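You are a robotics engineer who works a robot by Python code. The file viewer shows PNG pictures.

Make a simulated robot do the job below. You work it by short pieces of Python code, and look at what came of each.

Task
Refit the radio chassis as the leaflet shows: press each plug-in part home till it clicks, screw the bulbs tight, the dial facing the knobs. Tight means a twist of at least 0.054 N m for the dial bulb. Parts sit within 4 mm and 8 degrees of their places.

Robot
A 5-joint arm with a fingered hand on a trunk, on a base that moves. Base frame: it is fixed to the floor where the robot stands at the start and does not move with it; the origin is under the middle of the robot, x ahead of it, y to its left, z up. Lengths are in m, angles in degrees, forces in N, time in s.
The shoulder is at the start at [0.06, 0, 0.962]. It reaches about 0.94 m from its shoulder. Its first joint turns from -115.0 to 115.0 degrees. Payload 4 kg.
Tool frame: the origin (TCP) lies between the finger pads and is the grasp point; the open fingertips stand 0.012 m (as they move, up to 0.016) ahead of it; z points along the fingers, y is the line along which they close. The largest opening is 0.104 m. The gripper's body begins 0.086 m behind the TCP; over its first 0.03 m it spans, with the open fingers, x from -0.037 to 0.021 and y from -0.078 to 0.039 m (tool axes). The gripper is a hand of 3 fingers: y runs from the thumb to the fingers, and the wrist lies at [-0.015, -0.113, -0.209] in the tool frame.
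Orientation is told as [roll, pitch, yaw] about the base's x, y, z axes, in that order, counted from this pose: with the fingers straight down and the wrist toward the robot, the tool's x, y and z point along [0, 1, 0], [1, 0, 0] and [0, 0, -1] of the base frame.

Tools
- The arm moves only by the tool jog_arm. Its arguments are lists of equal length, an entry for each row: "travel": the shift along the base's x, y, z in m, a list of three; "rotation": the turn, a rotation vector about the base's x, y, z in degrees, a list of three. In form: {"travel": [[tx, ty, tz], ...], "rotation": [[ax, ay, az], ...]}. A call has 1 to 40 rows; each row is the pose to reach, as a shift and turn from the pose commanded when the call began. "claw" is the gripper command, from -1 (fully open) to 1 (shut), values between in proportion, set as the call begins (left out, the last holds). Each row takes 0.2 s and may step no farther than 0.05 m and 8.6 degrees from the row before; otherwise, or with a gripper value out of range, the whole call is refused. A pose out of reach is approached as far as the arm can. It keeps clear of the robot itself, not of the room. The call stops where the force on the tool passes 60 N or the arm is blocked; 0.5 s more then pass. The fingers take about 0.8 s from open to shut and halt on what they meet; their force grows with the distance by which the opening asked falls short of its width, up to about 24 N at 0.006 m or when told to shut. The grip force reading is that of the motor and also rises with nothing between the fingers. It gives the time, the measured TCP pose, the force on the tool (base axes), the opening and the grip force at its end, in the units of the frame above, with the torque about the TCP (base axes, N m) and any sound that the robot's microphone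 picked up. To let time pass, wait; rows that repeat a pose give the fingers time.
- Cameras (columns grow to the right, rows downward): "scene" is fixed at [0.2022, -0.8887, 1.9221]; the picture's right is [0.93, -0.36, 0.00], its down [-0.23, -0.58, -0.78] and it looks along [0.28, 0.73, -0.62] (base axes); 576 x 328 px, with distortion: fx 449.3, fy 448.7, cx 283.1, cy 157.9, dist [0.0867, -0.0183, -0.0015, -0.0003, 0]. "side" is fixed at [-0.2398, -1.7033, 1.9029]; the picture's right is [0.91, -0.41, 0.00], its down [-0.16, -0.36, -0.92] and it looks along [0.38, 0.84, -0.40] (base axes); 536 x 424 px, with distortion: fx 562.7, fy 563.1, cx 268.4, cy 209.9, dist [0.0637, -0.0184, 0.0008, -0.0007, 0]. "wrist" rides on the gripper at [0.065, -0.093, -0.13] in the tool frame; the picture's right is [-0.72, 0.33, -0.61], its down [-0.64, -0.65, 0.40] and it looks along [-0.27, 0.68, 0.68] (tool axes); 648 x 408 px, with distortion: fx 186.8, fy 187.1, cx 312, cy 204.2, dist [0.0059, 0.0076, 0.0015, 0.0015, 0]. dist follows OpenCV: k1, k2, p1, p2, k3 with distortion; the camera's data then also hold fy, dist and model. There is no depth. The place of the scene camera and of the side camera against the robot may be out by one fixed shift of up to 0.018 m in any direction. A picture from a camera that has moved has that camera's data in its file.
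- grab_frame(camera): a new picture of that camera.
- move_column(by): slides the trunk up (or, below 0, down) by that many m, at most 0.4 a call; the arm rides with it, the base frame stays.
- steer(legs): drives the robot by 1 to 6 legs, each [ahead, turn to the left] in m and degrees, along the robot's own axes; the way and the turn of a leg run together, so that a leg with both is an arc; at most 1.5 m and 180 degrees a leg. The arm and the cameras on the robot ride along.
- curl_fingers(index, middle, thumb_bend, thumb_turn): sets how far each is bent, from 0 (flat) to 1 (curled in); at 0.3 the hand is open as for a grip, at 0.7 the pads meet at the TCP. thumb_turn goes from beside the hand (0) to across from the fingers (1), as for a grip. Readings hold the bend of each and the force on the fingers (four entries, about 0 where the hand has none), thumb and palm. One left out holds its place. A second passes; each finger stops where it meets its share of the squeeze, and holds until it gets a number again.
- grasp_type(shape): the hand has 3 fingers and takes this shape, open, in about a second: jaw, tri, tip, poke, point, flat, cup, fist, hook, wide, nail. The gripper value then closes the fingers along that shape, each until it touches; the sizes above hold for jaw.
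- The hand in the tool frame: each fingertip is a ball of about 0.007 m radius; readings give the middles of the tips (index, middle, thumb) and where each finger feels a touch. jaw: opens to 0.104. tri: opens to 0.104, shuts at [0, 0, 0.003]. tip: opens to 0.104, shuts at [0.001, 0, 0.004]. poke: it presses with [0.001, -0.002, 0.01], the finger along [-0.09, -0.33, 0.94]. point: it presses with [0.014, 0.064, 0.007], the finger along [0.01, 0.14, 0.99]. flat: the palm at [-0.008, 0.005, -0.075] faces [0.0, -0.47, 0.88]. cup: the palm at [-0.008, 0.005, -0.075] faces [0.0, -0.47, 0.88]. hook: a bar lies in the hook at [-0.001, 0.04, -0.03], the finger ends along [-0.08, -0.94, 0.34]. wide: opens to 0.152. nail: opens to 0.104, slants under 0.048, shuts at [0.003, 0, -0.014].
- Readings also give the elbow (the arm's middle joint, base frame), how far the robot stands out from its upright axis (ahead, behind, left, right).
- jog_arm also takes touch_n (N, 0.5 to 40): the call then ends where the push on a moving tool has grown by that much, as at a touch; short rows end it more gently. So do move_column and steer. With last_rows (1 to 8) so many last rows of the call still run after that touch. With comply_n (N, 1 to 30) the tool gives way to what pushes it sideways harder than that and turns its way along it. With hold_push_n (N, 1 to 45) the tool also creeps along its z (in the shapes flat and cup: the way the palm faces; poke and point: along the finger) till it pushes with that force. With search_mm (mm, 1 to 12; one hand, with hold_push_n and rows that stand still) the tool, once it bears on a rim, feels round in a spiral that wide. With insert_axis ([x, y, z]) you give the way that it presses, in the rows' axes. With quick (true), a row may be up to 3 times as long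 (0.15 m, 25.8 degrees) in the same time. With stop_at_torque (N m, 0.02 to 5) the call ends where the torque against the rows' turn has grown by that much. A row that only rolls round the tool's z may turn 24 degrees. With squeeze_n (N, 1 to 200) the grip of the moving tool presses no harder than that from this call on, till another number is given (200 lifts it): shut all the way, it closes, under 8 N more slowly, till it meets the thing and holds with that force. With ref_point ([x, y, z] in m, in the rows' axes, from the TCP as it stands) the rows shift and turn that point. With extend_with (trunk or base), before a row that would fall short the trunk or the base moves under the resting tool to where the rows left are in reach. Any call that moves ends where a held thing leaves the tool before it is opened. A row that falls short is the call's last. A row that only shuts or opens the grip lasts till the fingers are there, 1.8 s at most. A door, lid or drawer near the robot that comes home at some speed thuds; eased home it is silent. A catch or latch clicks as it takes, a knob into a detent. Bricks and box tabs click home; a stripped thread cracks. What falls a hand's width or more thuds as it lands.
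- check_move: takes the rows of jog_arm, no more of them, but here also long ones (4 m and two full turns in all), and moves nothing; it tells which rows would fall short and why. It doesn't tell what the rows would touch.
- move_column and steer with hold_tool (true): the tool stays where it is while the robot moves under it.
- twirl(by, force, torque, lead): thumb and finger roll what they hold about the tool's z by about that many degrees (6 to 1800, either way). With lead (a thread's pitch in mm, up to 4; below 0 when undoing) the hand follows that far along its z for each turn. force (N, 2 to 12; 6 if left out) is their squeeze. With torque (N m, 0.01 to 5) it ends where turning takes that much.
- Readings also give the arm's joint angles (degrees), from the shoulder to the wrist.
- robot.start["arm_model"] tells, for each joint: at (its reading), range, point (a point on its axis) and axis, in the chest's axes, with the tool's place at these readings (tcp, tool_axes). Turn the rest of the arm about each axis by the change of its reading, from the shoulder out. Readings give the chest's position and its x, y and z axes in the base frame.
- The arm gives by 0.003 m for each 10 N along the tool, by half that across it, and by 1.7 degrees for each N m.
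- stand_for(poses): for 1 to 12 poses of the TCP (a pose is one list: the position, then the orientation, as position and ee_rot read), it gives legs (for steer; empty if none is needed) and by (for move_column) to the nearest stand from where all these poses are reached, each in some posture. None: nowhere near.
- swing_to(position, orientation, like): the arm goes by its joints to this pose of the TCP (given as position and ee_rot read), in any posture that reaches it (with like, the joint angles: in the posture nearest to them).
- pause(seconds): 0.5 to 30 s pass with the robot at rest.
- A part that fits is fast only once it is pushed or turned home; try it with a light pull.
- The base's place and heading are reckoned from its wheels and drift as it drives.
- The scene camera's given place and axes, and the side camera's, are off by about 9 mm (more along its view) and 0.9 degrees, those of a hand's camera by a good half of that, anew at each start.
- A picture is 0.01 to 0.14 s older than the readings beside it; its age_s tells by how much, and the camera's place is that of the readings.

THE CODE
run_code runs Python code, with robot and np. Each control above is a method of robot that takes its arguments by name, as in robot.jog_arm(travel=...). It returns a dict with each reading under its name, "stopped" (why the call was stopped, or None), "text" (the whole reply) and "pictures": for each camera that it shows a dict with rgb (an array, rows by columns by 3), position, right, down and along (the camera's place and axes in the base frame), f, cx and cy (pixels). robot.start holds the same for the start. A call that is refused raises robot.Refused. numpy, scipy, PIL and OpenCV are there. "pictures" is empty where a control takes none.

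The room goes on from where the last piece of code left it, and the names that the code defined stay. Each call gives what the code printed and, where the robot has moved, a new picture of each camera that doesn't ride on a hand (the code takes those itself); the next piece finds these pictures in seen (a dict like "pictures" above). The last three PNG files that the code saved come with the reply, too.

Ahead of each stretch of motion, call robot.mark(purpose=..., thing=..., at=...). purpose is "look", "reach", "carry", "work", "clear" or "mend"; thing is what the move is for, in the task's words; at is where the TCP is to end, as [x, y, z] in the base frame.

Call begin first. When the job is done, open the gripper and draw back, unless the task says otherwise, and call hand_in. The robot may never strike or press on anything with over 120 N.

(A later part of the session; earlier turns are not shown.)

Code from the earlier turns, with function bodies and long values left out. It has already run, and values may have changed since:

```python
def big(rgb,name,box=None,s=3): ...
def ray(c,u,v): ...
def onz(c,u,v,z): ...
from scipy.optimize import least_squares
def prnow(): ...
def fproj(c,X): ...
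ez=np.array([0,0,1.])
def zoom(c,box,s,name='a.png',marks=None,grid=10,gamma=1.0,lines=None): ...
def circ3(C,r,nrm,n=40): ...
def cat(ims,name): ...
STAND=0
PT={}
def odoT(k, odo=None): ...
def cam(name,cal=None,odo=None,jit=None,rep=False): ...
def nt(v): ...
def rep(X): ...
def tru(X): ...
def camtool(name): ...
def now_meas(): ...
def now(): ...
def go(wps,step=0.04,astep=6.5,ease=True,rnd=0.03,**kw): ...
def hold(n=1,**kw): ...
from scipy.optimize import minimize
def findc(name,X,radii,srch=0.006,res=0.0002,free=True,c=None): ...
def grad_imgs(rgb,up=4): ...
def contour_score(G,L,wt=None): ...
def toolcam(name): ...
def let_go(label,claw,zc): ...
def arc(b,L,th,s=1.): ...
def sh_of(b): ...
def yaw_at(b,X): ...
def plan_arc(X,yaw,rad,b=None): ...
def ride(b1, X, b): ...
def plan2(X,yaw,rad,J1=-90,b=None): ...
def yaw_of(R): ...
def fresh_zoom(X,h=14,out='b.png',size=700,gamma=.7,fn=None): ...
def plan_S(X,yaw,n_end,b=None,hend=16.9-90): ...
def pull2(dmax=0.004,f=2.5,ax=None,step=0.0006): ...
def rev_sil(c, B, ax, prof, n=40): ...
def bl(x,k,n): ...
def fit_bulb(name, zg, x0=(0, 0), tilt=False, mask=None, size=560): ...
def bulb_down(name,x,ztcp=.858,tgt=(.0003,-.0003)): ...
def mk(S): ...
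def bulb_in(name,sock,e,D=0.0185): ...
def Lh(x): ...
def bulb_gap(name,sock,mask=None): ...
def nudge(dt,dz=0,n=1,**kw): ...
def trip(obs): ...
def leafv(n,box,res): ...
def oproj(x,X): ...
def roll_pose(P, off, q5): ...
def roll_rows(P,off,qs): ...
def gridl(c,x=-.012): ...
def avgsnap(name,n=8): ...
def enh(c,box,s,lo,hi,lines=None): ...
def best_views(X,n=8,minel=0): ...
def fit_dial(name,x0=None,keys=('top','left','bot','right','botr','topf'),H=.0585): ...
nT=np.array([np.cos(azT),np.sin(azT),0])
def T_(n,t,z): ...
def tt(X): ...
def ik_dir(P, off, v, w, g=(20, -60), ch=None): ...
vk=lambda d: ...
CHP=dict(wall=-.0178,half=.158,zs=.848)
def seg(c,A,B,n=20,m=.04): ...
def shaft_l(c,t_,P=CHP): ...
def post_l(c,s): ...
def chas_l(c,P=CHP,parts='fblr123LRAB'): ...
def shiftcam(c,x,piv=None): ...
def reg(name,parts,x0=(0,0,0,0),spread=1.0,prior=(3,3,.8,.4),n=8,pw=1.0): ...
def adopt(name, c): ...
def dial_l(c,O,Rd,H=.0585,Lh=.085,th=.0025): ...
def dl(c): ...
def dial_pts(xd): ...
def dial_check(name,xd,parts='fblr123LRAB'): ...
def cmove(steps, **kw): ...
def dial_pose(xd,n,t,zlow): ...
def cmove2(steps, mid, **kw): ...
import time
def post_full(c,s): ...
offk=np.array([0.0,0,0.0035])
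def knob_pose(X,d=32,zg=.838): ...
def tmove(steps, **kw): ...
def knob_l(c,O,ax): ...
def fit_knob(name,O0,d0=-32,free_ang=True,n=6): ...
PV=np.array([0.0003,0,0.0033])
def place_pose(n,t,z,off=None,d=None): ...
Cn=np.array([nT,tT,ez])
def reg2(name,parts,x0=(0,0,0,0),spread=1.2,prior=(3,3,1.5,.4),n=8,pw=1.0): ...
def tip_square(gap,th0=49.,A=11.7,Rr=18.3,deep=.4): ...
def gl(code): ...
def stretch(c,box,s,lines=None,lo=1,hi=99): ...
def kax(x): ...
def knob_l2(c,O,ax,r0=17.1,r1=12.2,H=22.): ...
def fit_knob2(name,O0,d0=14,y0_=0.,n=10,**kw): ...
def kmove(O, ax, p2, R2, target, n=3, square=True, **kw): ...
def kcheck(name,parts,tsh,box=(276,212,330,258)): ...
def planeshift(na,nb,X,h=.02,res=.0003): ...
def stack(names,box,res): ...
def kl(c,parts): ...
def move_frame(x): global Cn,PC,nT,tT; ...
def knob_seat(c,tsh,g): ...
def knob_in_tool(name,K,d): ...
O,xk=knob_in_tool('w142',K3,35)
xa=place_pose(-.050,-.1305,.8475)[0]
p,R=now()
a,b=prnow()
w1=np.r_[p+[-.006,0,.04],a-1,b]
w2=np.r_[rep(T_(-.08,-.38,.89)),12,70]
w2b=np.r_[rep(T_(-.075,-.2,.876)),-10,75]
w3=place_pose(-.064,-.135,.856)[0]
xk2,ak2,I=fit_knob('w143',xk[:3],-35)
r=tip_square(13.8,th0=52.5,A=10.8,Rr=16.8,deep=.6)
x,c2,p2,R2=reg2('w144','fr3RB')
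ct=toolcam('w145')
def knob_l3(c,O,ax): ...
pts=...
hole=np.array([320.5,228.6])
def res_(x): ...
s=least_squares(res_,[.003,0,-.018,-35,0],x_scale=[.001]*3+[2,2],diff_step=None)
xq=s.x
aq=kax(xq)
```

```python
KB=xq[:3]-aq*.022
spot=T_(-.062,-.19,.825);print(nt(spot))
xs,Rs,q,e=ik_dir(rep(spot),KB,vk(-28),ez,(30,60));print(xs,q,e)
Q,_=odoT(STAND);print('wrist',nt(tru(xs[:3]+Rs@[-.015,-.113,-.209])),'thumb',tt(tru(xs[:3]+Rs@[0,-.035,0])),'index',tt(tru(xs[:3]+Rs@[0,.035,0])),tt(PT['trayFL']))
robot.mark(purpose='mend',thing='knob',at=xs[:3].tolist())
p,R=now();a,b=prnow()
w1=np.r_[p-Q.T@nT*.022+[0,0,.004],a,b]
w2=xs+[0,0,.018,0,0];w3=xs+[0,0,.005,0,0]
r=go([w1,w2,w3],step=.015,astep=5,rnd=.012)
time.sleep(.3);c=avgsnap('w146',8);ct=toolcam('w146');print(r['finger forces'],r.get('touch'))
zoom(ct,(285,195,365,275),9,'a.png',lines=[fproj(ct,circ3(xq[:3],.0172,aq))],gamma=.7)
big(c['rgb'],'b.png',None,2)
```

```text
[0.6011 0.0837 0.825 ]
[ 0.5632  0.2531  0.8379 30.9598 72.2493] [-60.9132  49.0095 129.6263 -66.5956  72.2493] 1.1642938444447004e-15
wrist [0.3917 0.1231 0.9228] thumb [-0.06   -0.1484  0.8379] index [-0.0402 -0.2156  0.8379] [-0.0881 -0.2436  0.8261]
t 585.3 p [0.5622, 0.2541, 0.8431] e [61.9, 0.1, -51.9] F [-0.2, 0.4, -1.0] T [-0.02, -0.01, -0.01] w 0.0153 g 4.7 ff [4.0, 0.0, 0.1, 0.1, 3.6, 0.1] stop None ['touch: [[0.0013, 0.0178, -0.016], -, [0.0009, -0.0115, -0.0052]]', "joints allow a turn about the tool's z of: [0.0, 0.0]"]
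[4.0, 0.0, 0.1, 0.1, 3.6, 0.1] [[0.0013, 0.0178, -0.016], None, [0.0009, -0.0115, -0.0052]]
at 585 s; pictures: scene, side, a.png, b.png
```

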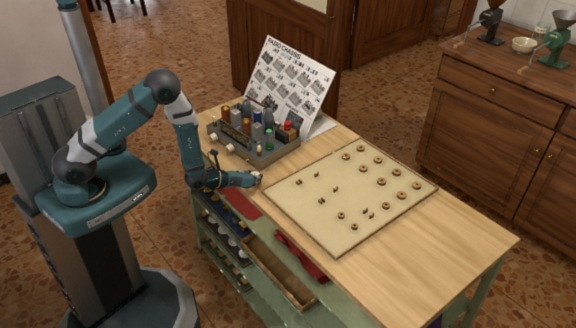

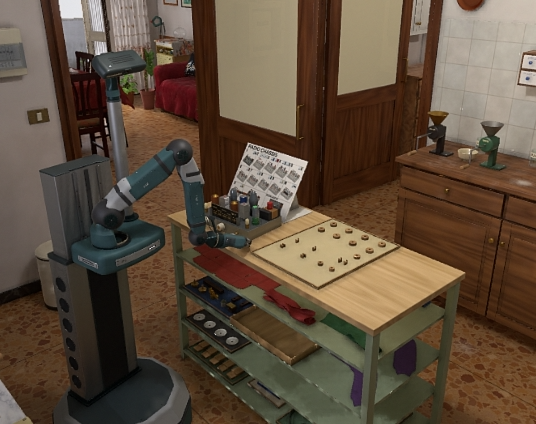

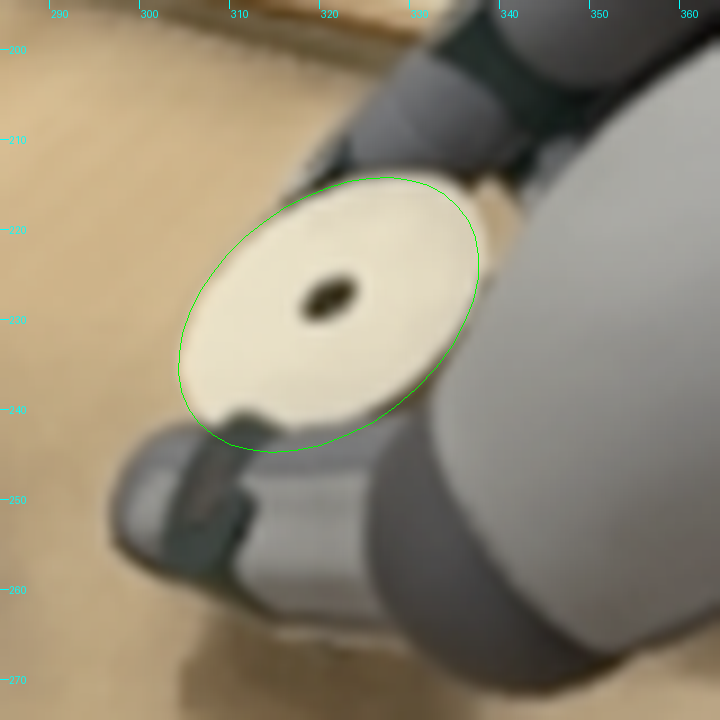

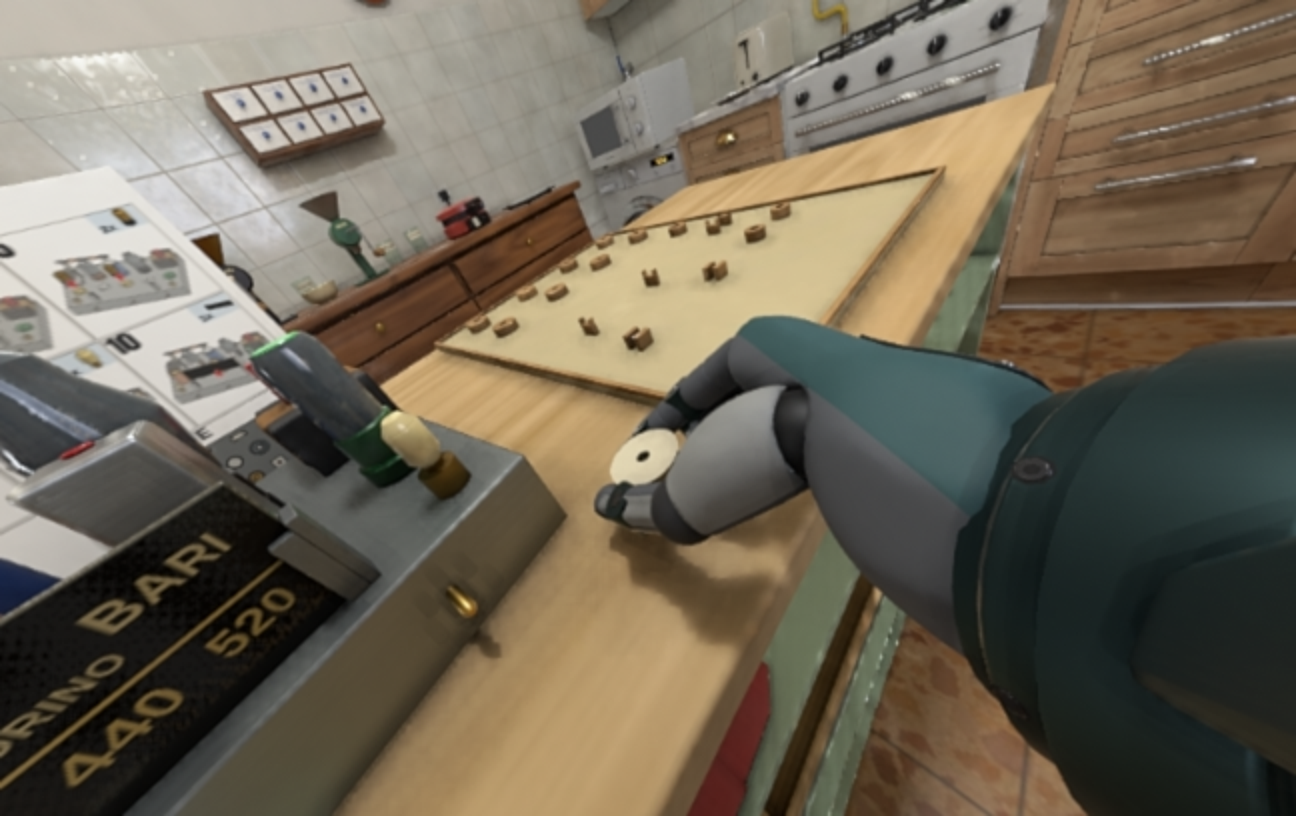

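```python
r=tmove([(0,0,-k) for k in(2,3.5,5,6,7,8,9)],touch_n=1.8)
print(r.get('touch'))
r=hold(3,claw=1-.042/.052)
time.sleep(.4);c=avgsnap('w147',8);ct=toolcam('w147')
zoom(ct,(280,195,360,275),9,'b.png',gamma=.7)
p,R=camtool('w147');Kg=onz(cam('w147'),321,227,.845);print(Kg)
Y,uv,rr,I=findc('w147',Kg,(.003,.0171),srch=.008);print(Y,rr,uv);K3=Y.copy()
O,xk=knob_in_tool('w148',K3,28);print(r['fingertips'])
```

```text
t 587.0 p [0.563, 0.2529, 0.834] e [61.9, 0.1, -51.9] F [0.5, -0.4, 0.5] T [-0.01, 0.01, -0.02] w 0.0153 g 4.5 ff [3.9, 0.1, 0.0, 0.0, 3.7, 0.0] stop None ['touch: [[0.0015, 0.0186, -0.015], -, [0.0016, -0.0118, -0.0056]]', "joints allow a turn about the tool's z of: [0.0, 0.0]"]
[[0.0015, 0.0186, -0.015], None, [0.0016, -0.0118, -0.0056]]
t 588.5 p [0.563, 0.2529, 0.834] e [61.9, 0.2, -51.9] F [0.0, 0.3, -0.3] T [0.03, 0.0, -0.02] w 0.0429 g 0.0 ff [0.1, 0.1, 0.0, 0.0, 0.0, 0.0] stop None ['mean force: [-0.01, -0.18, -0.1]', "joints allow a turn about the tool's z of: [0.0, 0.0]"]
[0.5511 0.2577 0.845 ]
[0.5484 0.2629 0.845 ] [0.0025 0.0169] [317.8246 231.7576]
top [ 0.0043 -0.0032 -0.0145] forward,lateral,up of tips (mm) [-13.9  -3.2  12.2]
top [ 0.0023 -0.     -0.0107] forward,lateral,up of tips (mm) [-11.5  -0.    8.7]
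[-27.7963  -1.821 ] [0.0025 0.0169]
[[-0.0002, 0.0283, 0.0041], [-0.0085, -0.0043, -0.0473], [0.0003, -0.0297, 0.0022]]
at 589 s; pictures: scene, side, b.png, a.png
```

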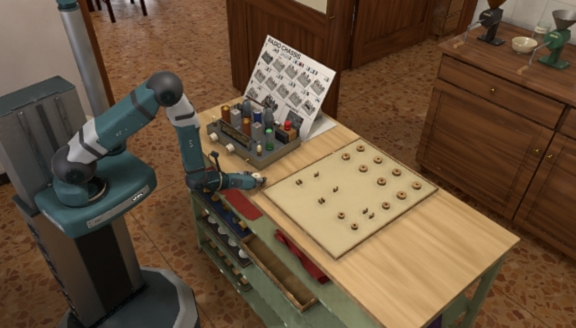

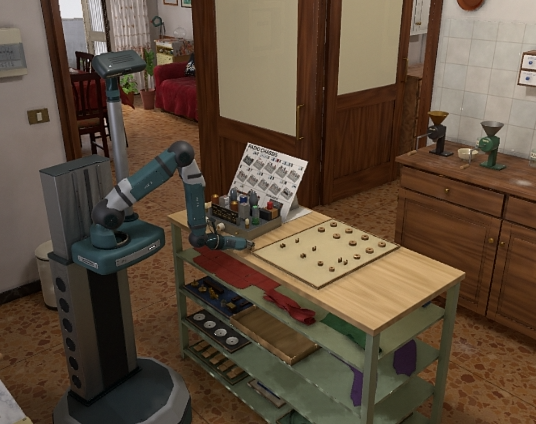

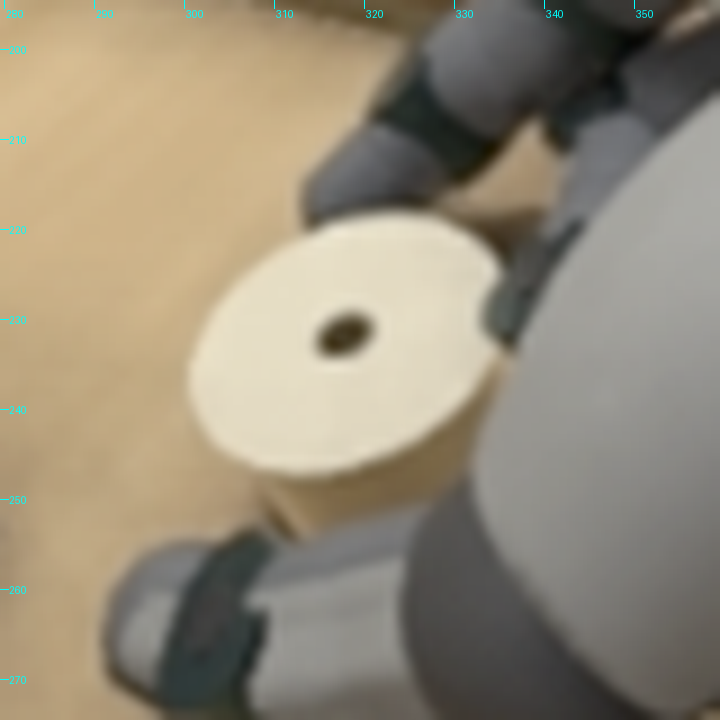

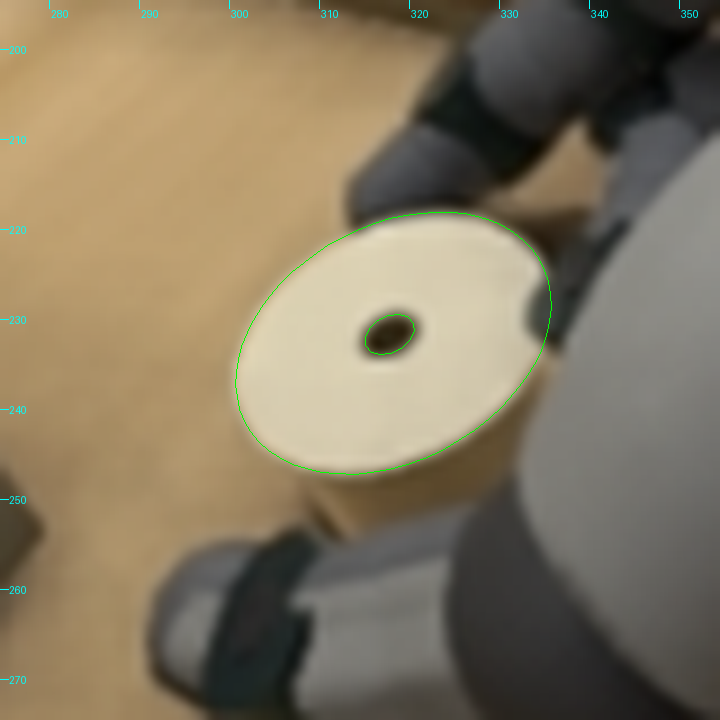

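```python
r=tmove([(-5,-.5,0),(-10,-.8,-.3),(-13.5,-.8,-.6)],claw=1-.036/.052)
O,xk=knob_in_tool('w149',K3+[0,0,-.002],28);print(r['fingertips'])
```

```text
t 589.6 p [0.5513, 0.246, 0.8326] e [61.8, 0.1, -52.6] F [-0.2, 0.5, -0.2] T [0.03, 0.0, 0.05] w 0.0344 g 0.0 ff [0.1, 0.0, 0.1, 0.0, 0.0, 0.1] stop None ["joints allow a turn about the tool's z of: [0.0, 0.0]"]
top [ 0.0106 -0.0014 -0.0025] forward,lateral,up of tips (mm) [-0.3 -1.4 12.2]
top [ 0.0098 -0.     -0.0007] forward,lateral,up of tips (mm) [ 0.9 -0.  10.6]
[-28.4392  -0.1541] [0.0025 0.017 ]
[[0.0017, 0.0251, 0.0034], [-0.0085, -0.0043, -0.0473], [-0.0005, -0.0266, 0.0032]]
at 590 s; pictures: scene, side, a.png
```

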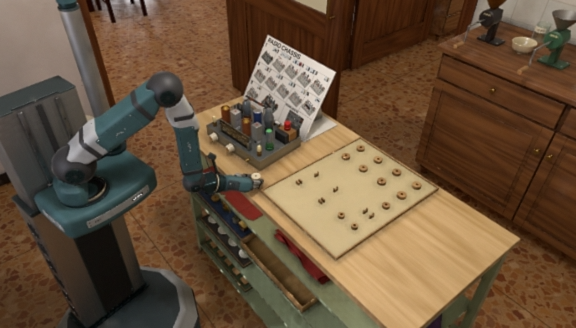

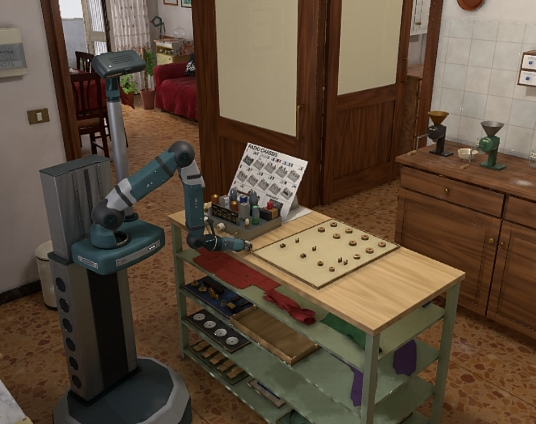

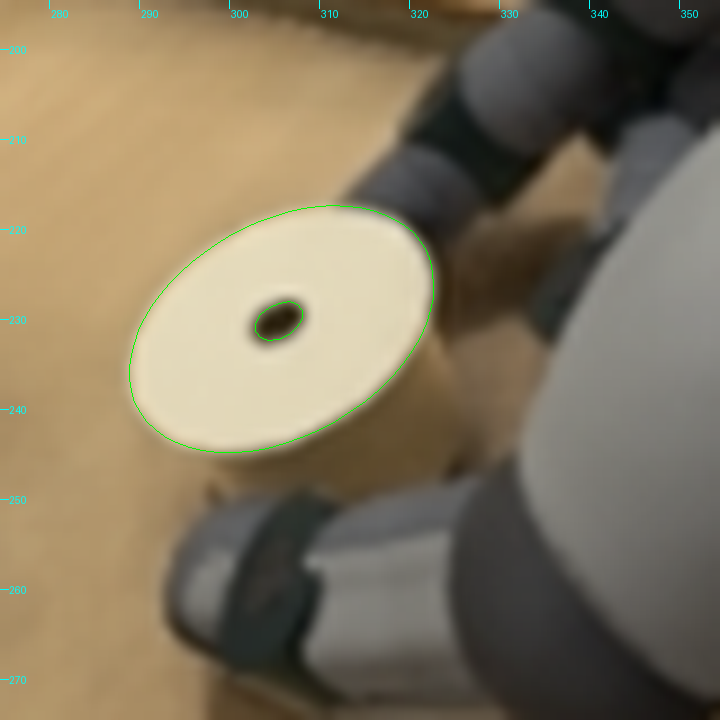

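```python
r=hold(3,claw=1,squeeze_n=6)
O,xk=knob_in_tool('w150',K3+[0,0,-.003],28);print(r['fingertips'],r['width'])
assert r['grip_force']>3 and r['width']>.018
xa=place_pose(-.050,-.1315,.8475)[0]
p,R=now();a,b=prnow()
w1=np.r_[p+[-.003,0,.022],a-4,b]
w3=place_pose(-.062,-.14,.856)[0]
r=go([w1,w3,xa],step=.02,astep=5.5,rnd=.02)
time.sleep(.5)
c=avgsnap('w151',8)
xk2,ak2,I=fit_knob('w151',xk[:3],-28);print(xk2);I.save('b.png');print(r['fingertips'],r.get('touch'))
x,c2,p2,R2=reg2('w151','fr3RB',spread=2);print(x,'pivot',tt(p2+R2@PV),Cn@R2)
```

```text
t 591.1 p [0.5513, 0.2459, 0.8325] e [61.7, 0.1, -52.5] F [-0.6, 0.2, -0.1] T [0.0, -0.01, -0.03] w 0.0217 g 6.3 ff [4.9, 0.1, 0.1, 0.0, 4.9, 0.1] stop None ['mean force: [-0.04, -0.08, 0.16]', 'touch: [[0.0017, 0.0133, 0.0054], -, [0.003, -0.0131, 0.0042]]', "joints allow a turn about the tool's z of: [0.0, 0.0]"]
top [0.0137 0.0007 0.005 ] forward,lateral,up of tips (mm) [ 7.7  0.7 11.4]
top [0.0137 0.0005 0.0048] forward,lateral,up of tips (mm) [ 7.6  0.5 11.4]
[-24.0001   0.9021] [0.0025 0.0167]
[[0.0, 0.0169, 0.0038], [-0.008, -0.0038, -0.0552], [-0.0002, -0.0183, 0.0028]] 0.0217
t 593.9 p [0.5449, 0.2977, 0.8501] e [18.1, 33.4, -68.2] F [0.0, 0.8, -0.5] T [-0.01, -0.03, -0.02] w 0.0219 g 5.6 ff [4.7, 0.0, 0.1, 0.1, 4.7, 0.0] stop None ['touch: [[0.0009, 0.0135, 0.0054], -, [0.0025, -0.013, 0.0034]]', "joints allow a turn about the tool's z of: [20.0, 0.0]"]
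[  0.0137   0.0008   0.0052 -21.7612   1.9801]
[[0.0, 0.0169, 0.0038], [-0.0082, -0.0025, -0.0579], [-0.0002, -0.0183, 0.0028]] [[0.0009, 0.0135, 0.0054], None, [0.0025, -0.013, 0.0034]]
[-0.808  -1.5948 -0.8137 -0.2121] pivot [-0.0512 -0.1331  0.8462] [[ 0.9503 -0.0003  0.3115]
 [-0.171  -0.8363  0.521 ]
 [ 0.2603 -0.5483 -0.7947]]
at 594 s; pictures: scene, side, a.png, b.png
```

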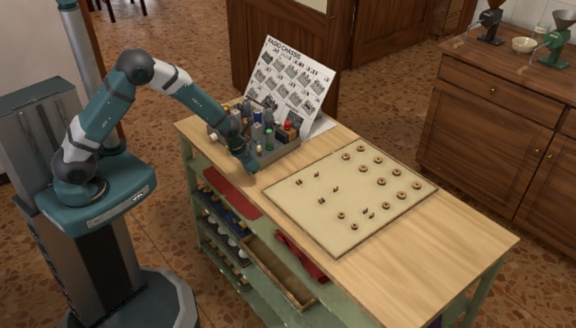

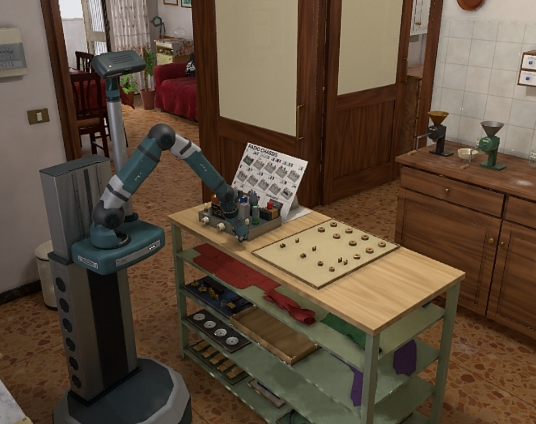

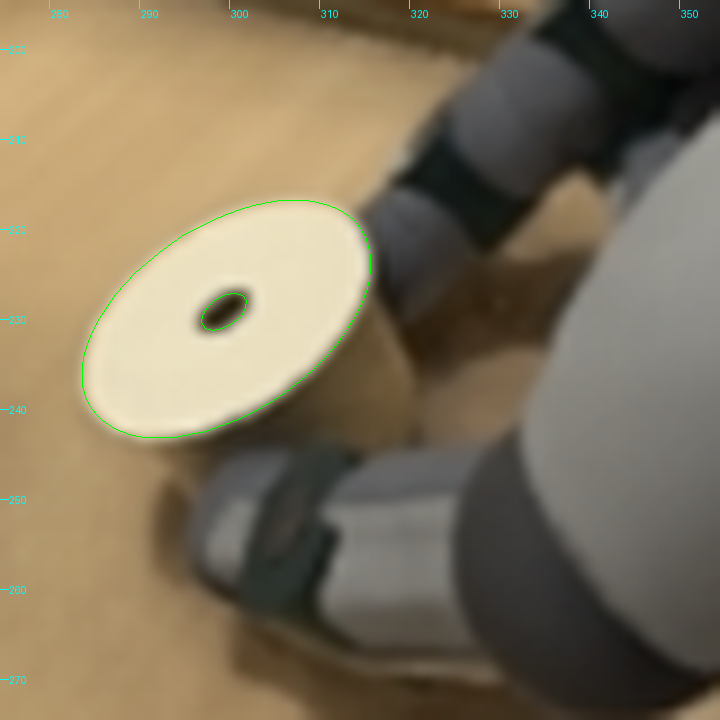

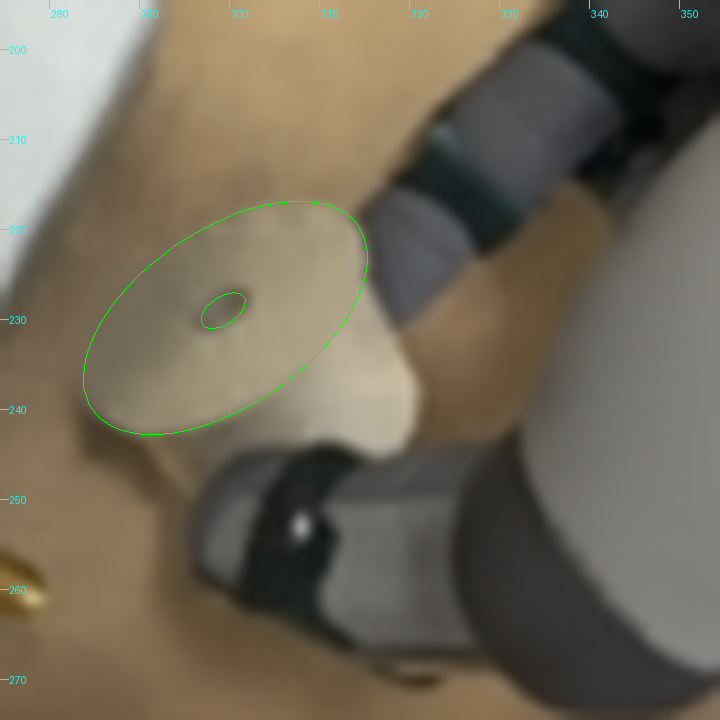

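```python
p,R=now();Q,_=odoT(STAND);Rt=Cn@Q@R;s=Rt[:,2].copy();s[0]=0;s/=np.linalg.norm(s)
d=xk2[:3]-[0,xk2[1],0]-np.array([.001,0,.004]);A_=d@ak2*1000;Rr=17.1+d@vk(90+xk2[3])*1000;th0=18.1-xk2[3];print(A_,Rr,th0)
rim=lambda th:np.array([A_*np.cos(np.radians(th))+Rr*np.sin(np.radians(th)),-A_*np.sin(np.radians(th))+Rr*np.cos(np.radians(th))])
gap=(CHP['wall']-tt(p2+R2@[.001,0,.004])[0])*1000-rim(th0)[0];print(gap,rim(th0))
st=[np.array([gap*.5,0,2.5]),np.array([gap-1,0,4])]
for th in np.linspace(th0,0,7):
    dd=rim(th0)-rim(th);st.append(np.array([gap+dd[0]+.4,0,4])+s*dd[1])
st+=[st[-1]+[k,0,0] for k in(.8,1.6,2.4)]
robot.mark(purpose='work',thing='knob',at=(p+Q.T@Cn.T@st[-1]/1000).tolist())
pm=now_meas()[0];r=cmove(st,touch_n=4.0);print('arc',st[8],'moved',Cn@Q@(now_meas()[0]-pm)*1000,'F',Cn@Q@r['force'])
time.sleep(.4)
c=avgsnap('w152',8);print(r['fingertips'],r.get('touch'))
x,c2,p2,R2=reg2('w152','fr3RB');print(x,'pivot',tt(p2+R2@PV))
stretch(c2,(276,205,336,265),12,lo=5).save('a.png')
```

```text
11.314671072322742 22.93507424813235 39.86118237414348
9.155404836751295 [23.3849 10.353 ]
t 595.8 p [0.5591, 0.3004, 0.8601] e [18.1, 33.4, -68.2] F [-0.3, 0.1, 0.1] T [-0.02, 0.02, -0.01] w 0.0076 g 0.1 ff [0.0, 0.0, 0.0, 0.0, 0.0, 0.0] stop stopped in row 7: the held thing left the tool; the commanded pose is now the measured one ["joints allow a turn about the tool's z of: [20.0, 0.0]", 'stopped in row 7: the held thing left the tool; the commanded pose is now the measured one']
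arc [21.6256 -6.9182 14.5093] moved [14.1934 -2.7342 10.    ] F [-0.2419  0.2037  0.1   ]
[[0.0004, 0.0103, 0.0047], [-0.0085, -0.0032, -0.047], [0.0004, -0.0123, 0.0026]] None
[-0.9419 -1.6827 -1.7876 -0.1995] pivot [-0.0376 -0.1361  0.8564]
at 596 s; pictures: scene, side, a.png
```

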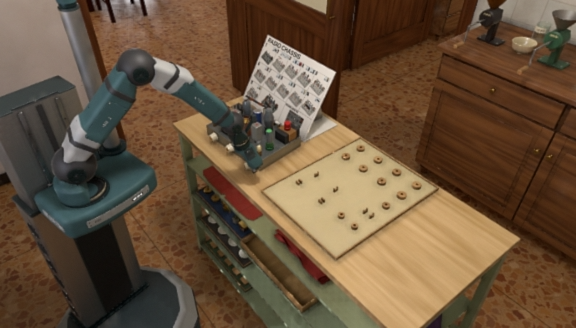

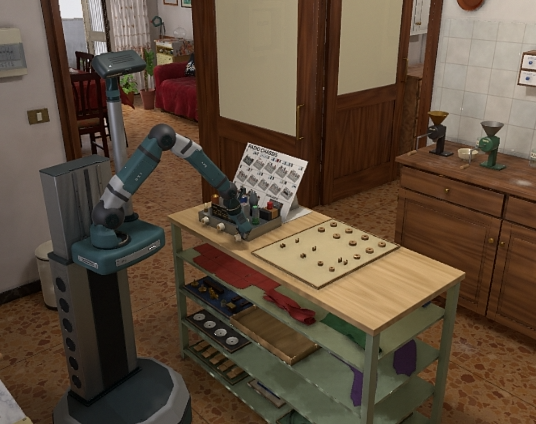

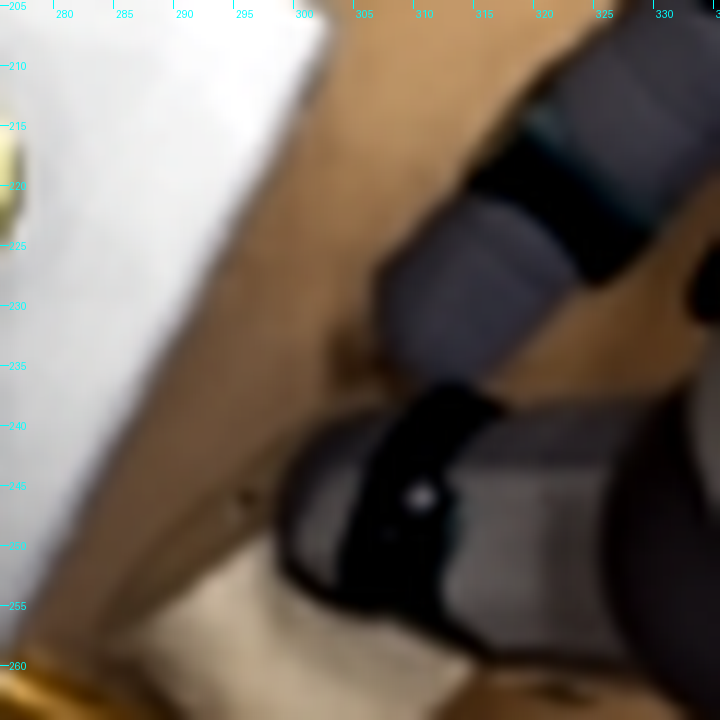

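```python
time.sleep(1.0)
c=avgsnap('w153',16)
x,c2,p2,R2=reg2('w153','fr3RB');print(x)
cat([zoom(cam('w152'),(255,215,345,305),8,None,gamma=.7),zoom(c2,(255,215,345,305),8,None,gamma=.7)],'a.png')
fresh_zoom(T_(-.045,-.115,.84),16,'b.png')
```

```text
[-0.9406 -1.6884 -1.775  -0.1998]
at 596 s; pictures: a.png, b.png
```

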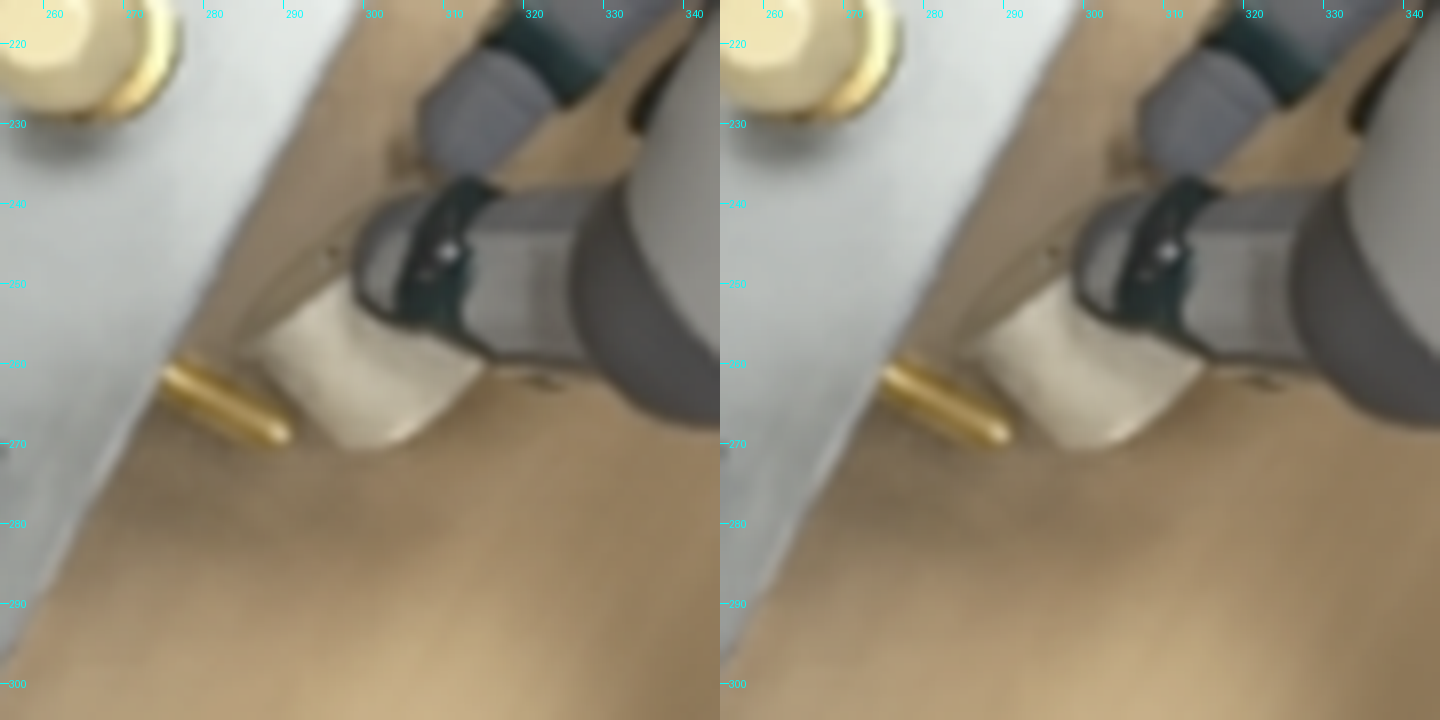

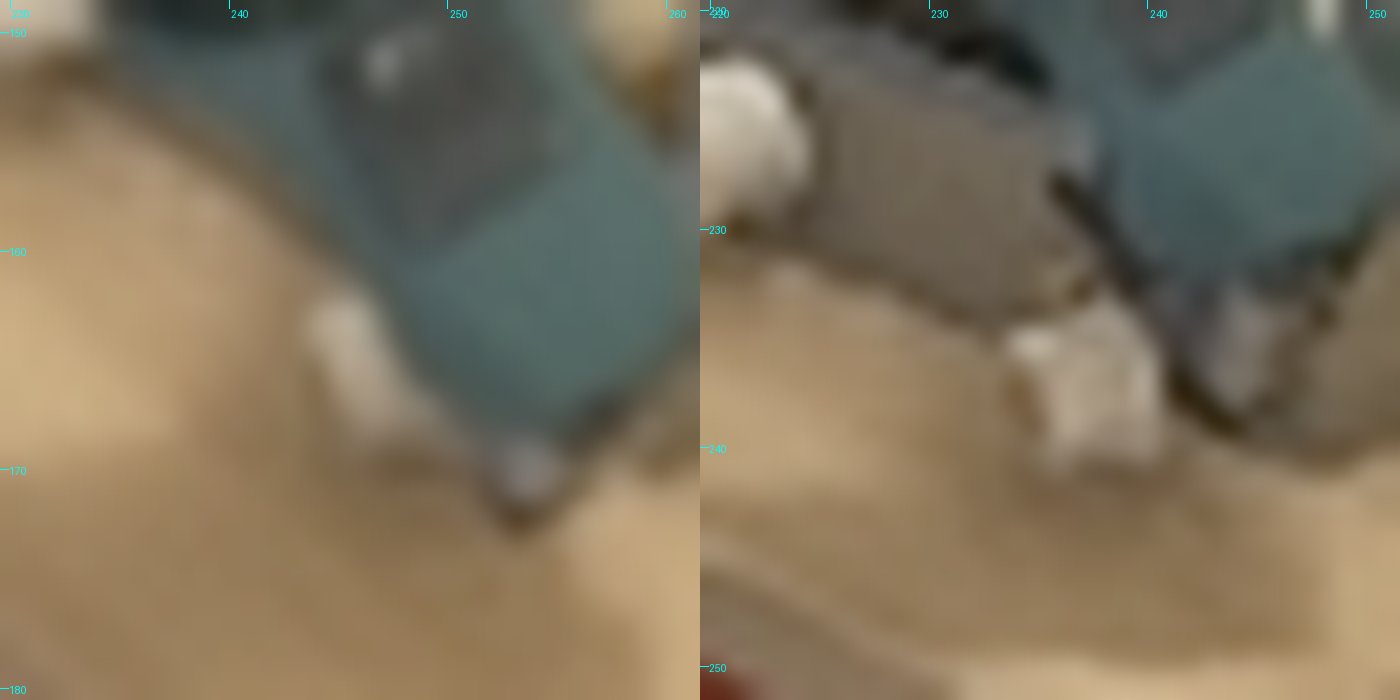

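```python
KPROF=[(0,.0171),(-.002,.0158),(-.004,.0149),(-.0195,.0128),(-.0215,.0112)]
def kdir(psi,el): return Cn.T@np.array([np.cos(np.radians(el))*np.cos(np.radians(psi)),np.cos(np.radians(el))*np.sin(np.radians(psi)),np.sin(np.radians(el))])
def lying(c,x,zf=.823):
    O=T_(x[0],x[1],zf+.0171*np.cos(np.radians(x[3])));a=kdir(x[2],x[3]);return O,a,[fproj(c,circ3(O,.0171,a,50)),rev_sil(c,O,a,KPROF,40)]
pts=np.array([(285.3,258.8),(289,262),(294,267),(299,270.8),(304,269.5),(310,265),(314.5,260.5)]);pf=np.array([(285.3,258.5),(290,254.7),(296,250.5),(290,249),(297,242.5)])
def res_(x):
    O,a,L=lying(c2,x);S_=rev_sil(c2,O,a,KPROF,300);F_=fproj(c2,circ3(O,.0171,a,400))
    return np.r_[[np.linalg.norm(S_-p_,axis=1).min() for p_ in pts],[np.linalg.norm(F_-p_,axis=1).min() for p_ in pf],.5*(fproj(c2,O)[0]-[295,247.5]),(x[3]-11)/2]
s=minimize(lambda y:np.sum(res_(np.array([-.033,-.125,-22,11])+y*[.002,.002,3,2])**2),np.zeros(4),method='Nelder-Mead',options=dict(initial_simplex=np.vstack([np.zeros(4),np.eye(4)])))
xl=np.array([-.033,-.125,-22,11])+s.x*[.002,.002,3,2];print(xl,s.fun)
O_,a_,L=lying(c2,xl);zoom(c2,(265,225,335,290),12,'a.png',lines=L,gamma=.7)
Q,_=odoT(STAND)
mid=O_-a_*.0107+ez*.004
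for el in(5,11,20,28):
    x_,R_,q,e=ik_dir(rep(mid),offk,[0,1,0],Q.T@kdir(xl[2],el),(10,0));print('A',el,np.round(x_,3),np.round(q,1),np.round((Cn@Q@R_)[:,2],2))
for psi in(30,38,45):
  for dp in(20,28,36):
    X=np.array([.64,.08,.842]);az=np.degrees(np.arctan2(.08-.237,.64-.012))+psi;w=np.array([np.cos(np.radians(az))*.98,np.sin(np.radians(az))*.98,.19]);w/=np.linalg.norm(w)
    x_,R_,q,e=ik_dir(rep(X),offk,vk(dp),Q.T@w,(5,60));print(psi,dp,np.round(x_[3:],1),'y',np.round(R_[:,1],2),'z',np.round(R_[:,2],2),round(e,4))
```

```text
[ -0.0306  -0.1206 -24.8481   7.3749] 9.527403982472542
A 5 [ 0.548  0.317  0.846  5.653 11.734] [-69.5  33.1 121.9 -17.6  11.7] [ 0.14  0.09 -0.99]
A 11 [ 0.547  0.317  0.846 11.716 11.573] [-69.5  33.8 125.4 -27.9  11.6] [ 0.24  0.06 -0.97]
A 20 [ 0.547  0.317  0.846 20.776 11.106] [-69.5  36.4 129.6 -43.7  11.1] [ 0.38  0.02 -0.93]
A 28 [ 0.546  0.317  0.846 28.793 10.473] [-69.6  40.2 131.8 -57.7  10.5] [ 0.5  -0.02 -0.87]
30 20 [-4.9 68. ] y [ 0.3  -0.89 -0.35] z [ 0.4   0.45 -0.8 ] 0.0
30 28 [ 2.6 71.9] y [ 0.29 -0.91 -0.31] z [ 0.53  0.42 -0.73] 0.0
30 36 [10.1 75.7] y [ 0.29 -0.92 -0.27] z [ 0.65  0.39 -0.65] 0.0
38 20 [-1.4 59.8] y [ 0.41 -0.87 -0.26] z [ 0.38  0.42 -0.83] 0.0
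38 28 [ 7.1 63.1] y [ 0.41 -0.9  -0.18] z [ 0.52  0.39 -0.76] 0.0
38 36 [15.7 66.1] y [ 0.4  -0.91 -0.11] z [ 0.64  0.36 -0.68] 0.0
45 20 [ 3.  52.6] y [ 0.51 -0.85 -0.15] z [ 0.38  0.38 -0.85] 0.0
45 28 [12.9 55.3] y [ 0.5  -0.87 -0.04] z [ 0.53  0.34 -0.78] 0.0
45 36 [23.1 57.2] y [ 0.48 -0.88  0.08] z [ 0.67  0.31 -0.68] 0.0
at 596 s; pictures: a.png
```

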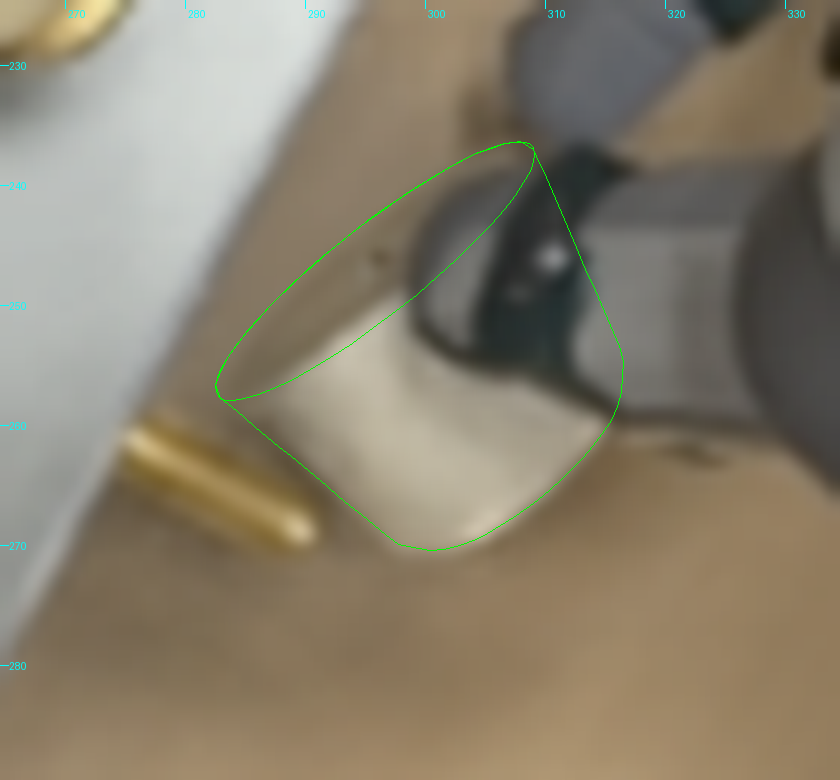

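```python
p,R=now();a,b=prnow()
robot.mark(purpose='mend',thing='knob',at=[.548,.317,.846])
r=go([np.r_[p+Q.T@(Cn.T@[-.008,-.012,.034]),a+4,b-6]],step=.015)
time.sleep(.5);c=avgsnap('w154',16)
x,c2,p2,R2=reg2('w154','fr3RB');print(x)
def fit_lying(c,x0,zf=.823,face=True,n=8,mask=None):
    G=grad_imgs(c['rgb']);sc=np.array([.001,.001,2.5,2]);x0=np.array(x0,float);rng=np.random.default_rng(0);best=None
    def LL(x):
        L=lying(c,x,zf)[2];L=L if face else L[1:]
        if mask is None: return L
        out=[]
        for l in L:
            idx=np.where(mask(l))[0];out+=[l[s] for s in np.split(idx,np.where(np.diff(idx)>1)[0]+1) if len(s)>3]
        return out
    f=lambda y:-contour_score(G,LL(x0+y*sc))+((x0+y*sc)[3]-10.5)**2/2
    for k in range(n):
        y0=rng.normal(size=4)*(1.2 if k else 0);s=minimize(f,y0,method='Nelder-Mead',options=dict(xatol=.02,initial_simplex=np.vstack([y0,y0+np.eye(4)*.7])))
        if best is None or s.fun<best.fun:best=s
    x=x0+best.x*sc;u,v=fproj(c,lying(c,x,zf)[0])[0].astype(int);bx=(u-24,v-22,u+32,v+34)
    cat([stretch(c,bx,12,None,lo=3),stretch(c,bx,12,LL(x),lo=3)],'a.png');return x
xl=fit_lying(c2,[-.032,-.122,-24,10.5]);print(xl)
```

```text
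t 597.2 p [0.5547, 0.2855, 0.8959] e [21.6, 30.2, -62.0] F [0.0, 0.0, 0.0] T [-0.02, 0.0, 0.0] w 0.0 g 6.1 ff [0.1, 0.0, 0.1, 0.0, 0.1, 0.0] stop None ["joints allow a turn about the tool's z of: [0.0, 0.0]"]
[-0.9262 -1.3741 -0.6551 -0.0827]
[ -0.0345  -0.1205 -24.1844   9.6127]
at 597 s; pictures: scene, side, a.png
```

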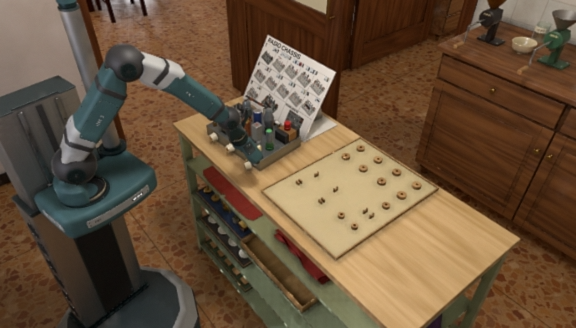

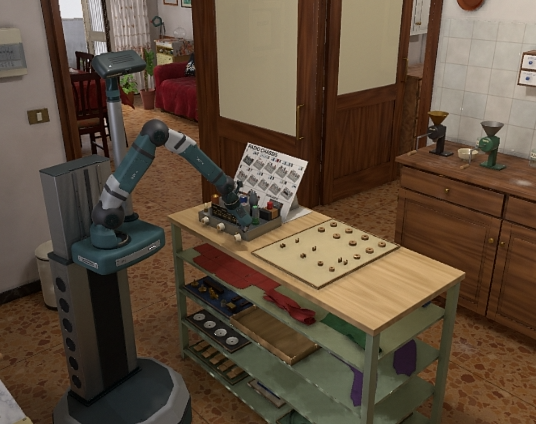

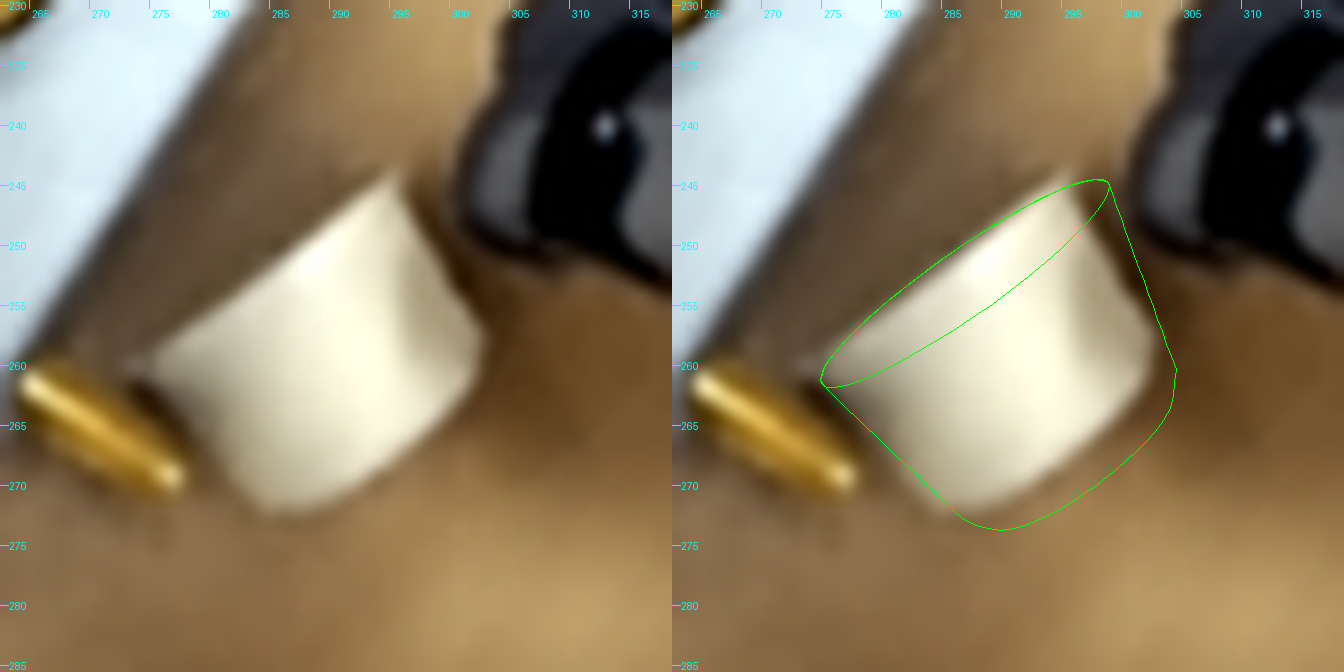

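```python
def lying(c,x,zf=.823):
    O=T_(x[0],x[1],zf+.0171*np.cos(np.radians(x[3])));a=kdir(x[2],x[3]);v=c['position']-O;u=v-a*(v@a);u/=np.linalg.norm(u);w=np.cross(a,u)
    th=np.linspace(-np.pi/2,np.pi/2,30)[:,None];L=[]
    if v@a>0:
        L.append(fproj(c,O+.0171*(np.cos(th)*u+np.sin(th)*w)))
    S_=rev_sil(c,O,a,KPROF,40)
    F_=fproj(c,O+.0171*(-np.cos(th)*u+np.sin(th)*w));m=np.array([np.linalg.norm(F_-p_,axis=1).min()>1.2 for p_ in S_]) if v@a>0 else np.ones(len(S_),bool)
    idx=np.where(m)[0];L+=[S_[s] for s in np.split(idx,np.where(np.diff(idx)>1)[0]+1) if len(s)>3]
    return O,a,L
xl=fit_lying(c2,[-.031,-.119,-24,10.5],n=6);print(xl)
```

```text
[ -0.0299  -0.1204 -19.7233   9.2853]
at 597 s; pictures: a.png
```

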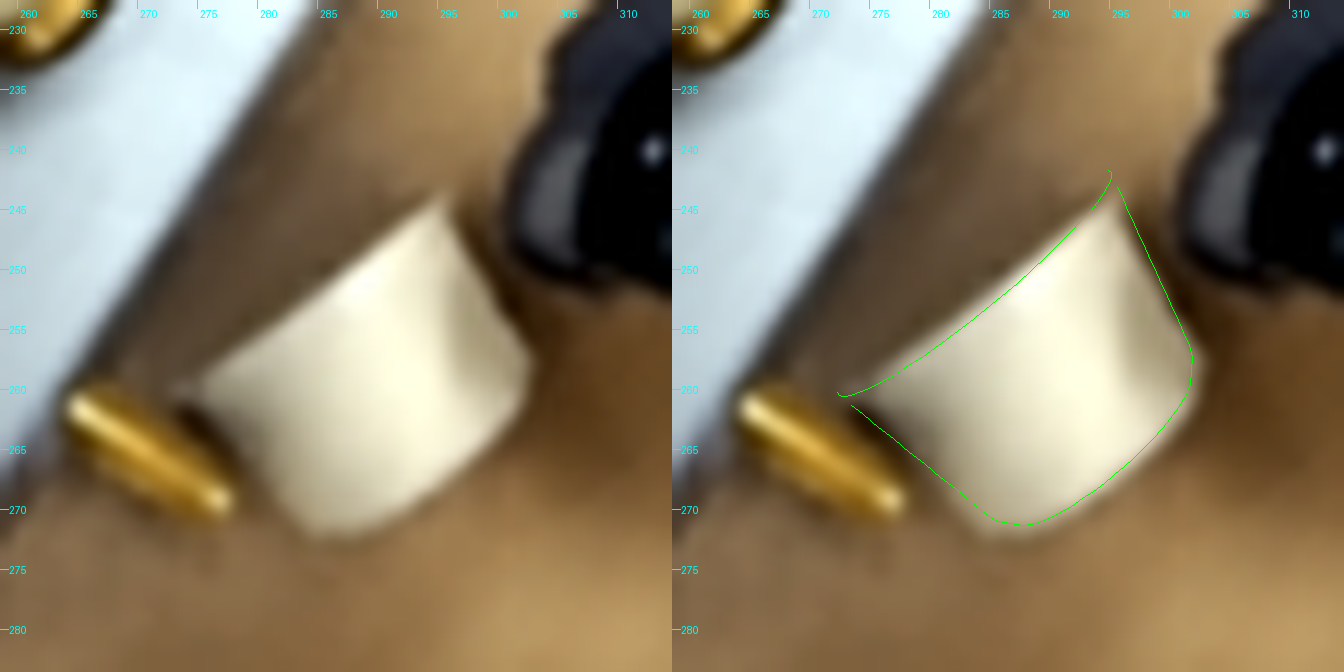

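```python
ct=toolcam('w128')
for nm,(u,v),xx in(('tip',(320,219.5),0.),('DIP',(330,208),.002),('PIP',(343,195),.005)):
    o,d=ray(ct,u,v);print(nm,o+d*(xx-o[0])/d[0])
xl=np.array([-.0299,-.1205,-21,9.5]);O_,a_,_=lying(c2,xl);rt=np.cross(a_,ez);rt/=np.linalg.norm(rt);up_=np.cross(rt,a_)
IDX=np.array([0,.021,.0037])      # index tip centre at 28 mm opening
P1=O_+rt*.005+a_*.0078;P1[2]=.8545;print('index entry',tt(P1))
Q,_=odoT(STAND);bias=Q.T@np.array([.0009,.0014,.0007])
x1,R1_,q,e=ik_dir(rep(P1)+bias,IDX,[0,1,0],Q.T@kdir(-21,22),(20,10));print(x1,q)
hov=x1.copy();hov[:3]+=Q.T@Cn.T@[-.001,0,.014]
mid_=hov.copy();mid_[:3]+=Q.T@Cn.T@[-.012,0,.018];mid_[3:]=[17,18]
r=go([mid_,hov],step=.02,astep=6.5,claw=1-.029/.052)
time.sleep(.5);c=avgsnap('w155',16);print(r['fingertips'])
x,c2,p2,R2=reg2('w155','fbr3RB');print(x,[np.round(tt(p2+R2@np.array(f)),4) for f in r['fingertips']])
zoom(c2,(200,150,380,330),6,'b.png',lines=kl(c2,'fbr3RB')+lying(c2,xl)[2],gamma=.7)
```

```text
tip [ 0.      0.0227 -0.0009]
DIP [ 0.002   0.0302 -0.0156]
PIP [ 0.005   0.0342 -0.0355]
index entry [-0.0245 -0.1279  0.8545]
[ 0.5471  0.3135  0.8507 22.2749  6.3408] [-69.3958  35.8246 130.2619 -45.3615   6.3408]
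t 600.5 p [0.5464, 0.3121, 0.8644] e [5.8, -21.9, 0.7] F [-0.9, -0.7, 0.0] T [0.01, 0.0, -0.02] w 0.0297 g 0.1 ff [0.4, 0.0, 0.0, 0.1, 0.0, 0.1] stop None ['touch: [[0.0033, 0.0284, 0.0051], -, -]', "joints allow a turn about the tool's z of: [0.0, 0.0]"]
[[-0.0001, 0.0213, 0.0038], [-0.0084, -0.0048, -0.048], [-0.0001, -0.0219, 0.0032]]
[ 5.67   -1.944  -1.3518 -0.4627] [array([-0.0207, -0.1314,  0.8666]), array([-0.0657, -0.1283,  0.904 ]), array([-0.0582, -0.1167,  0.8511])]
at 601 s; pictures: scene, side, b.png
```

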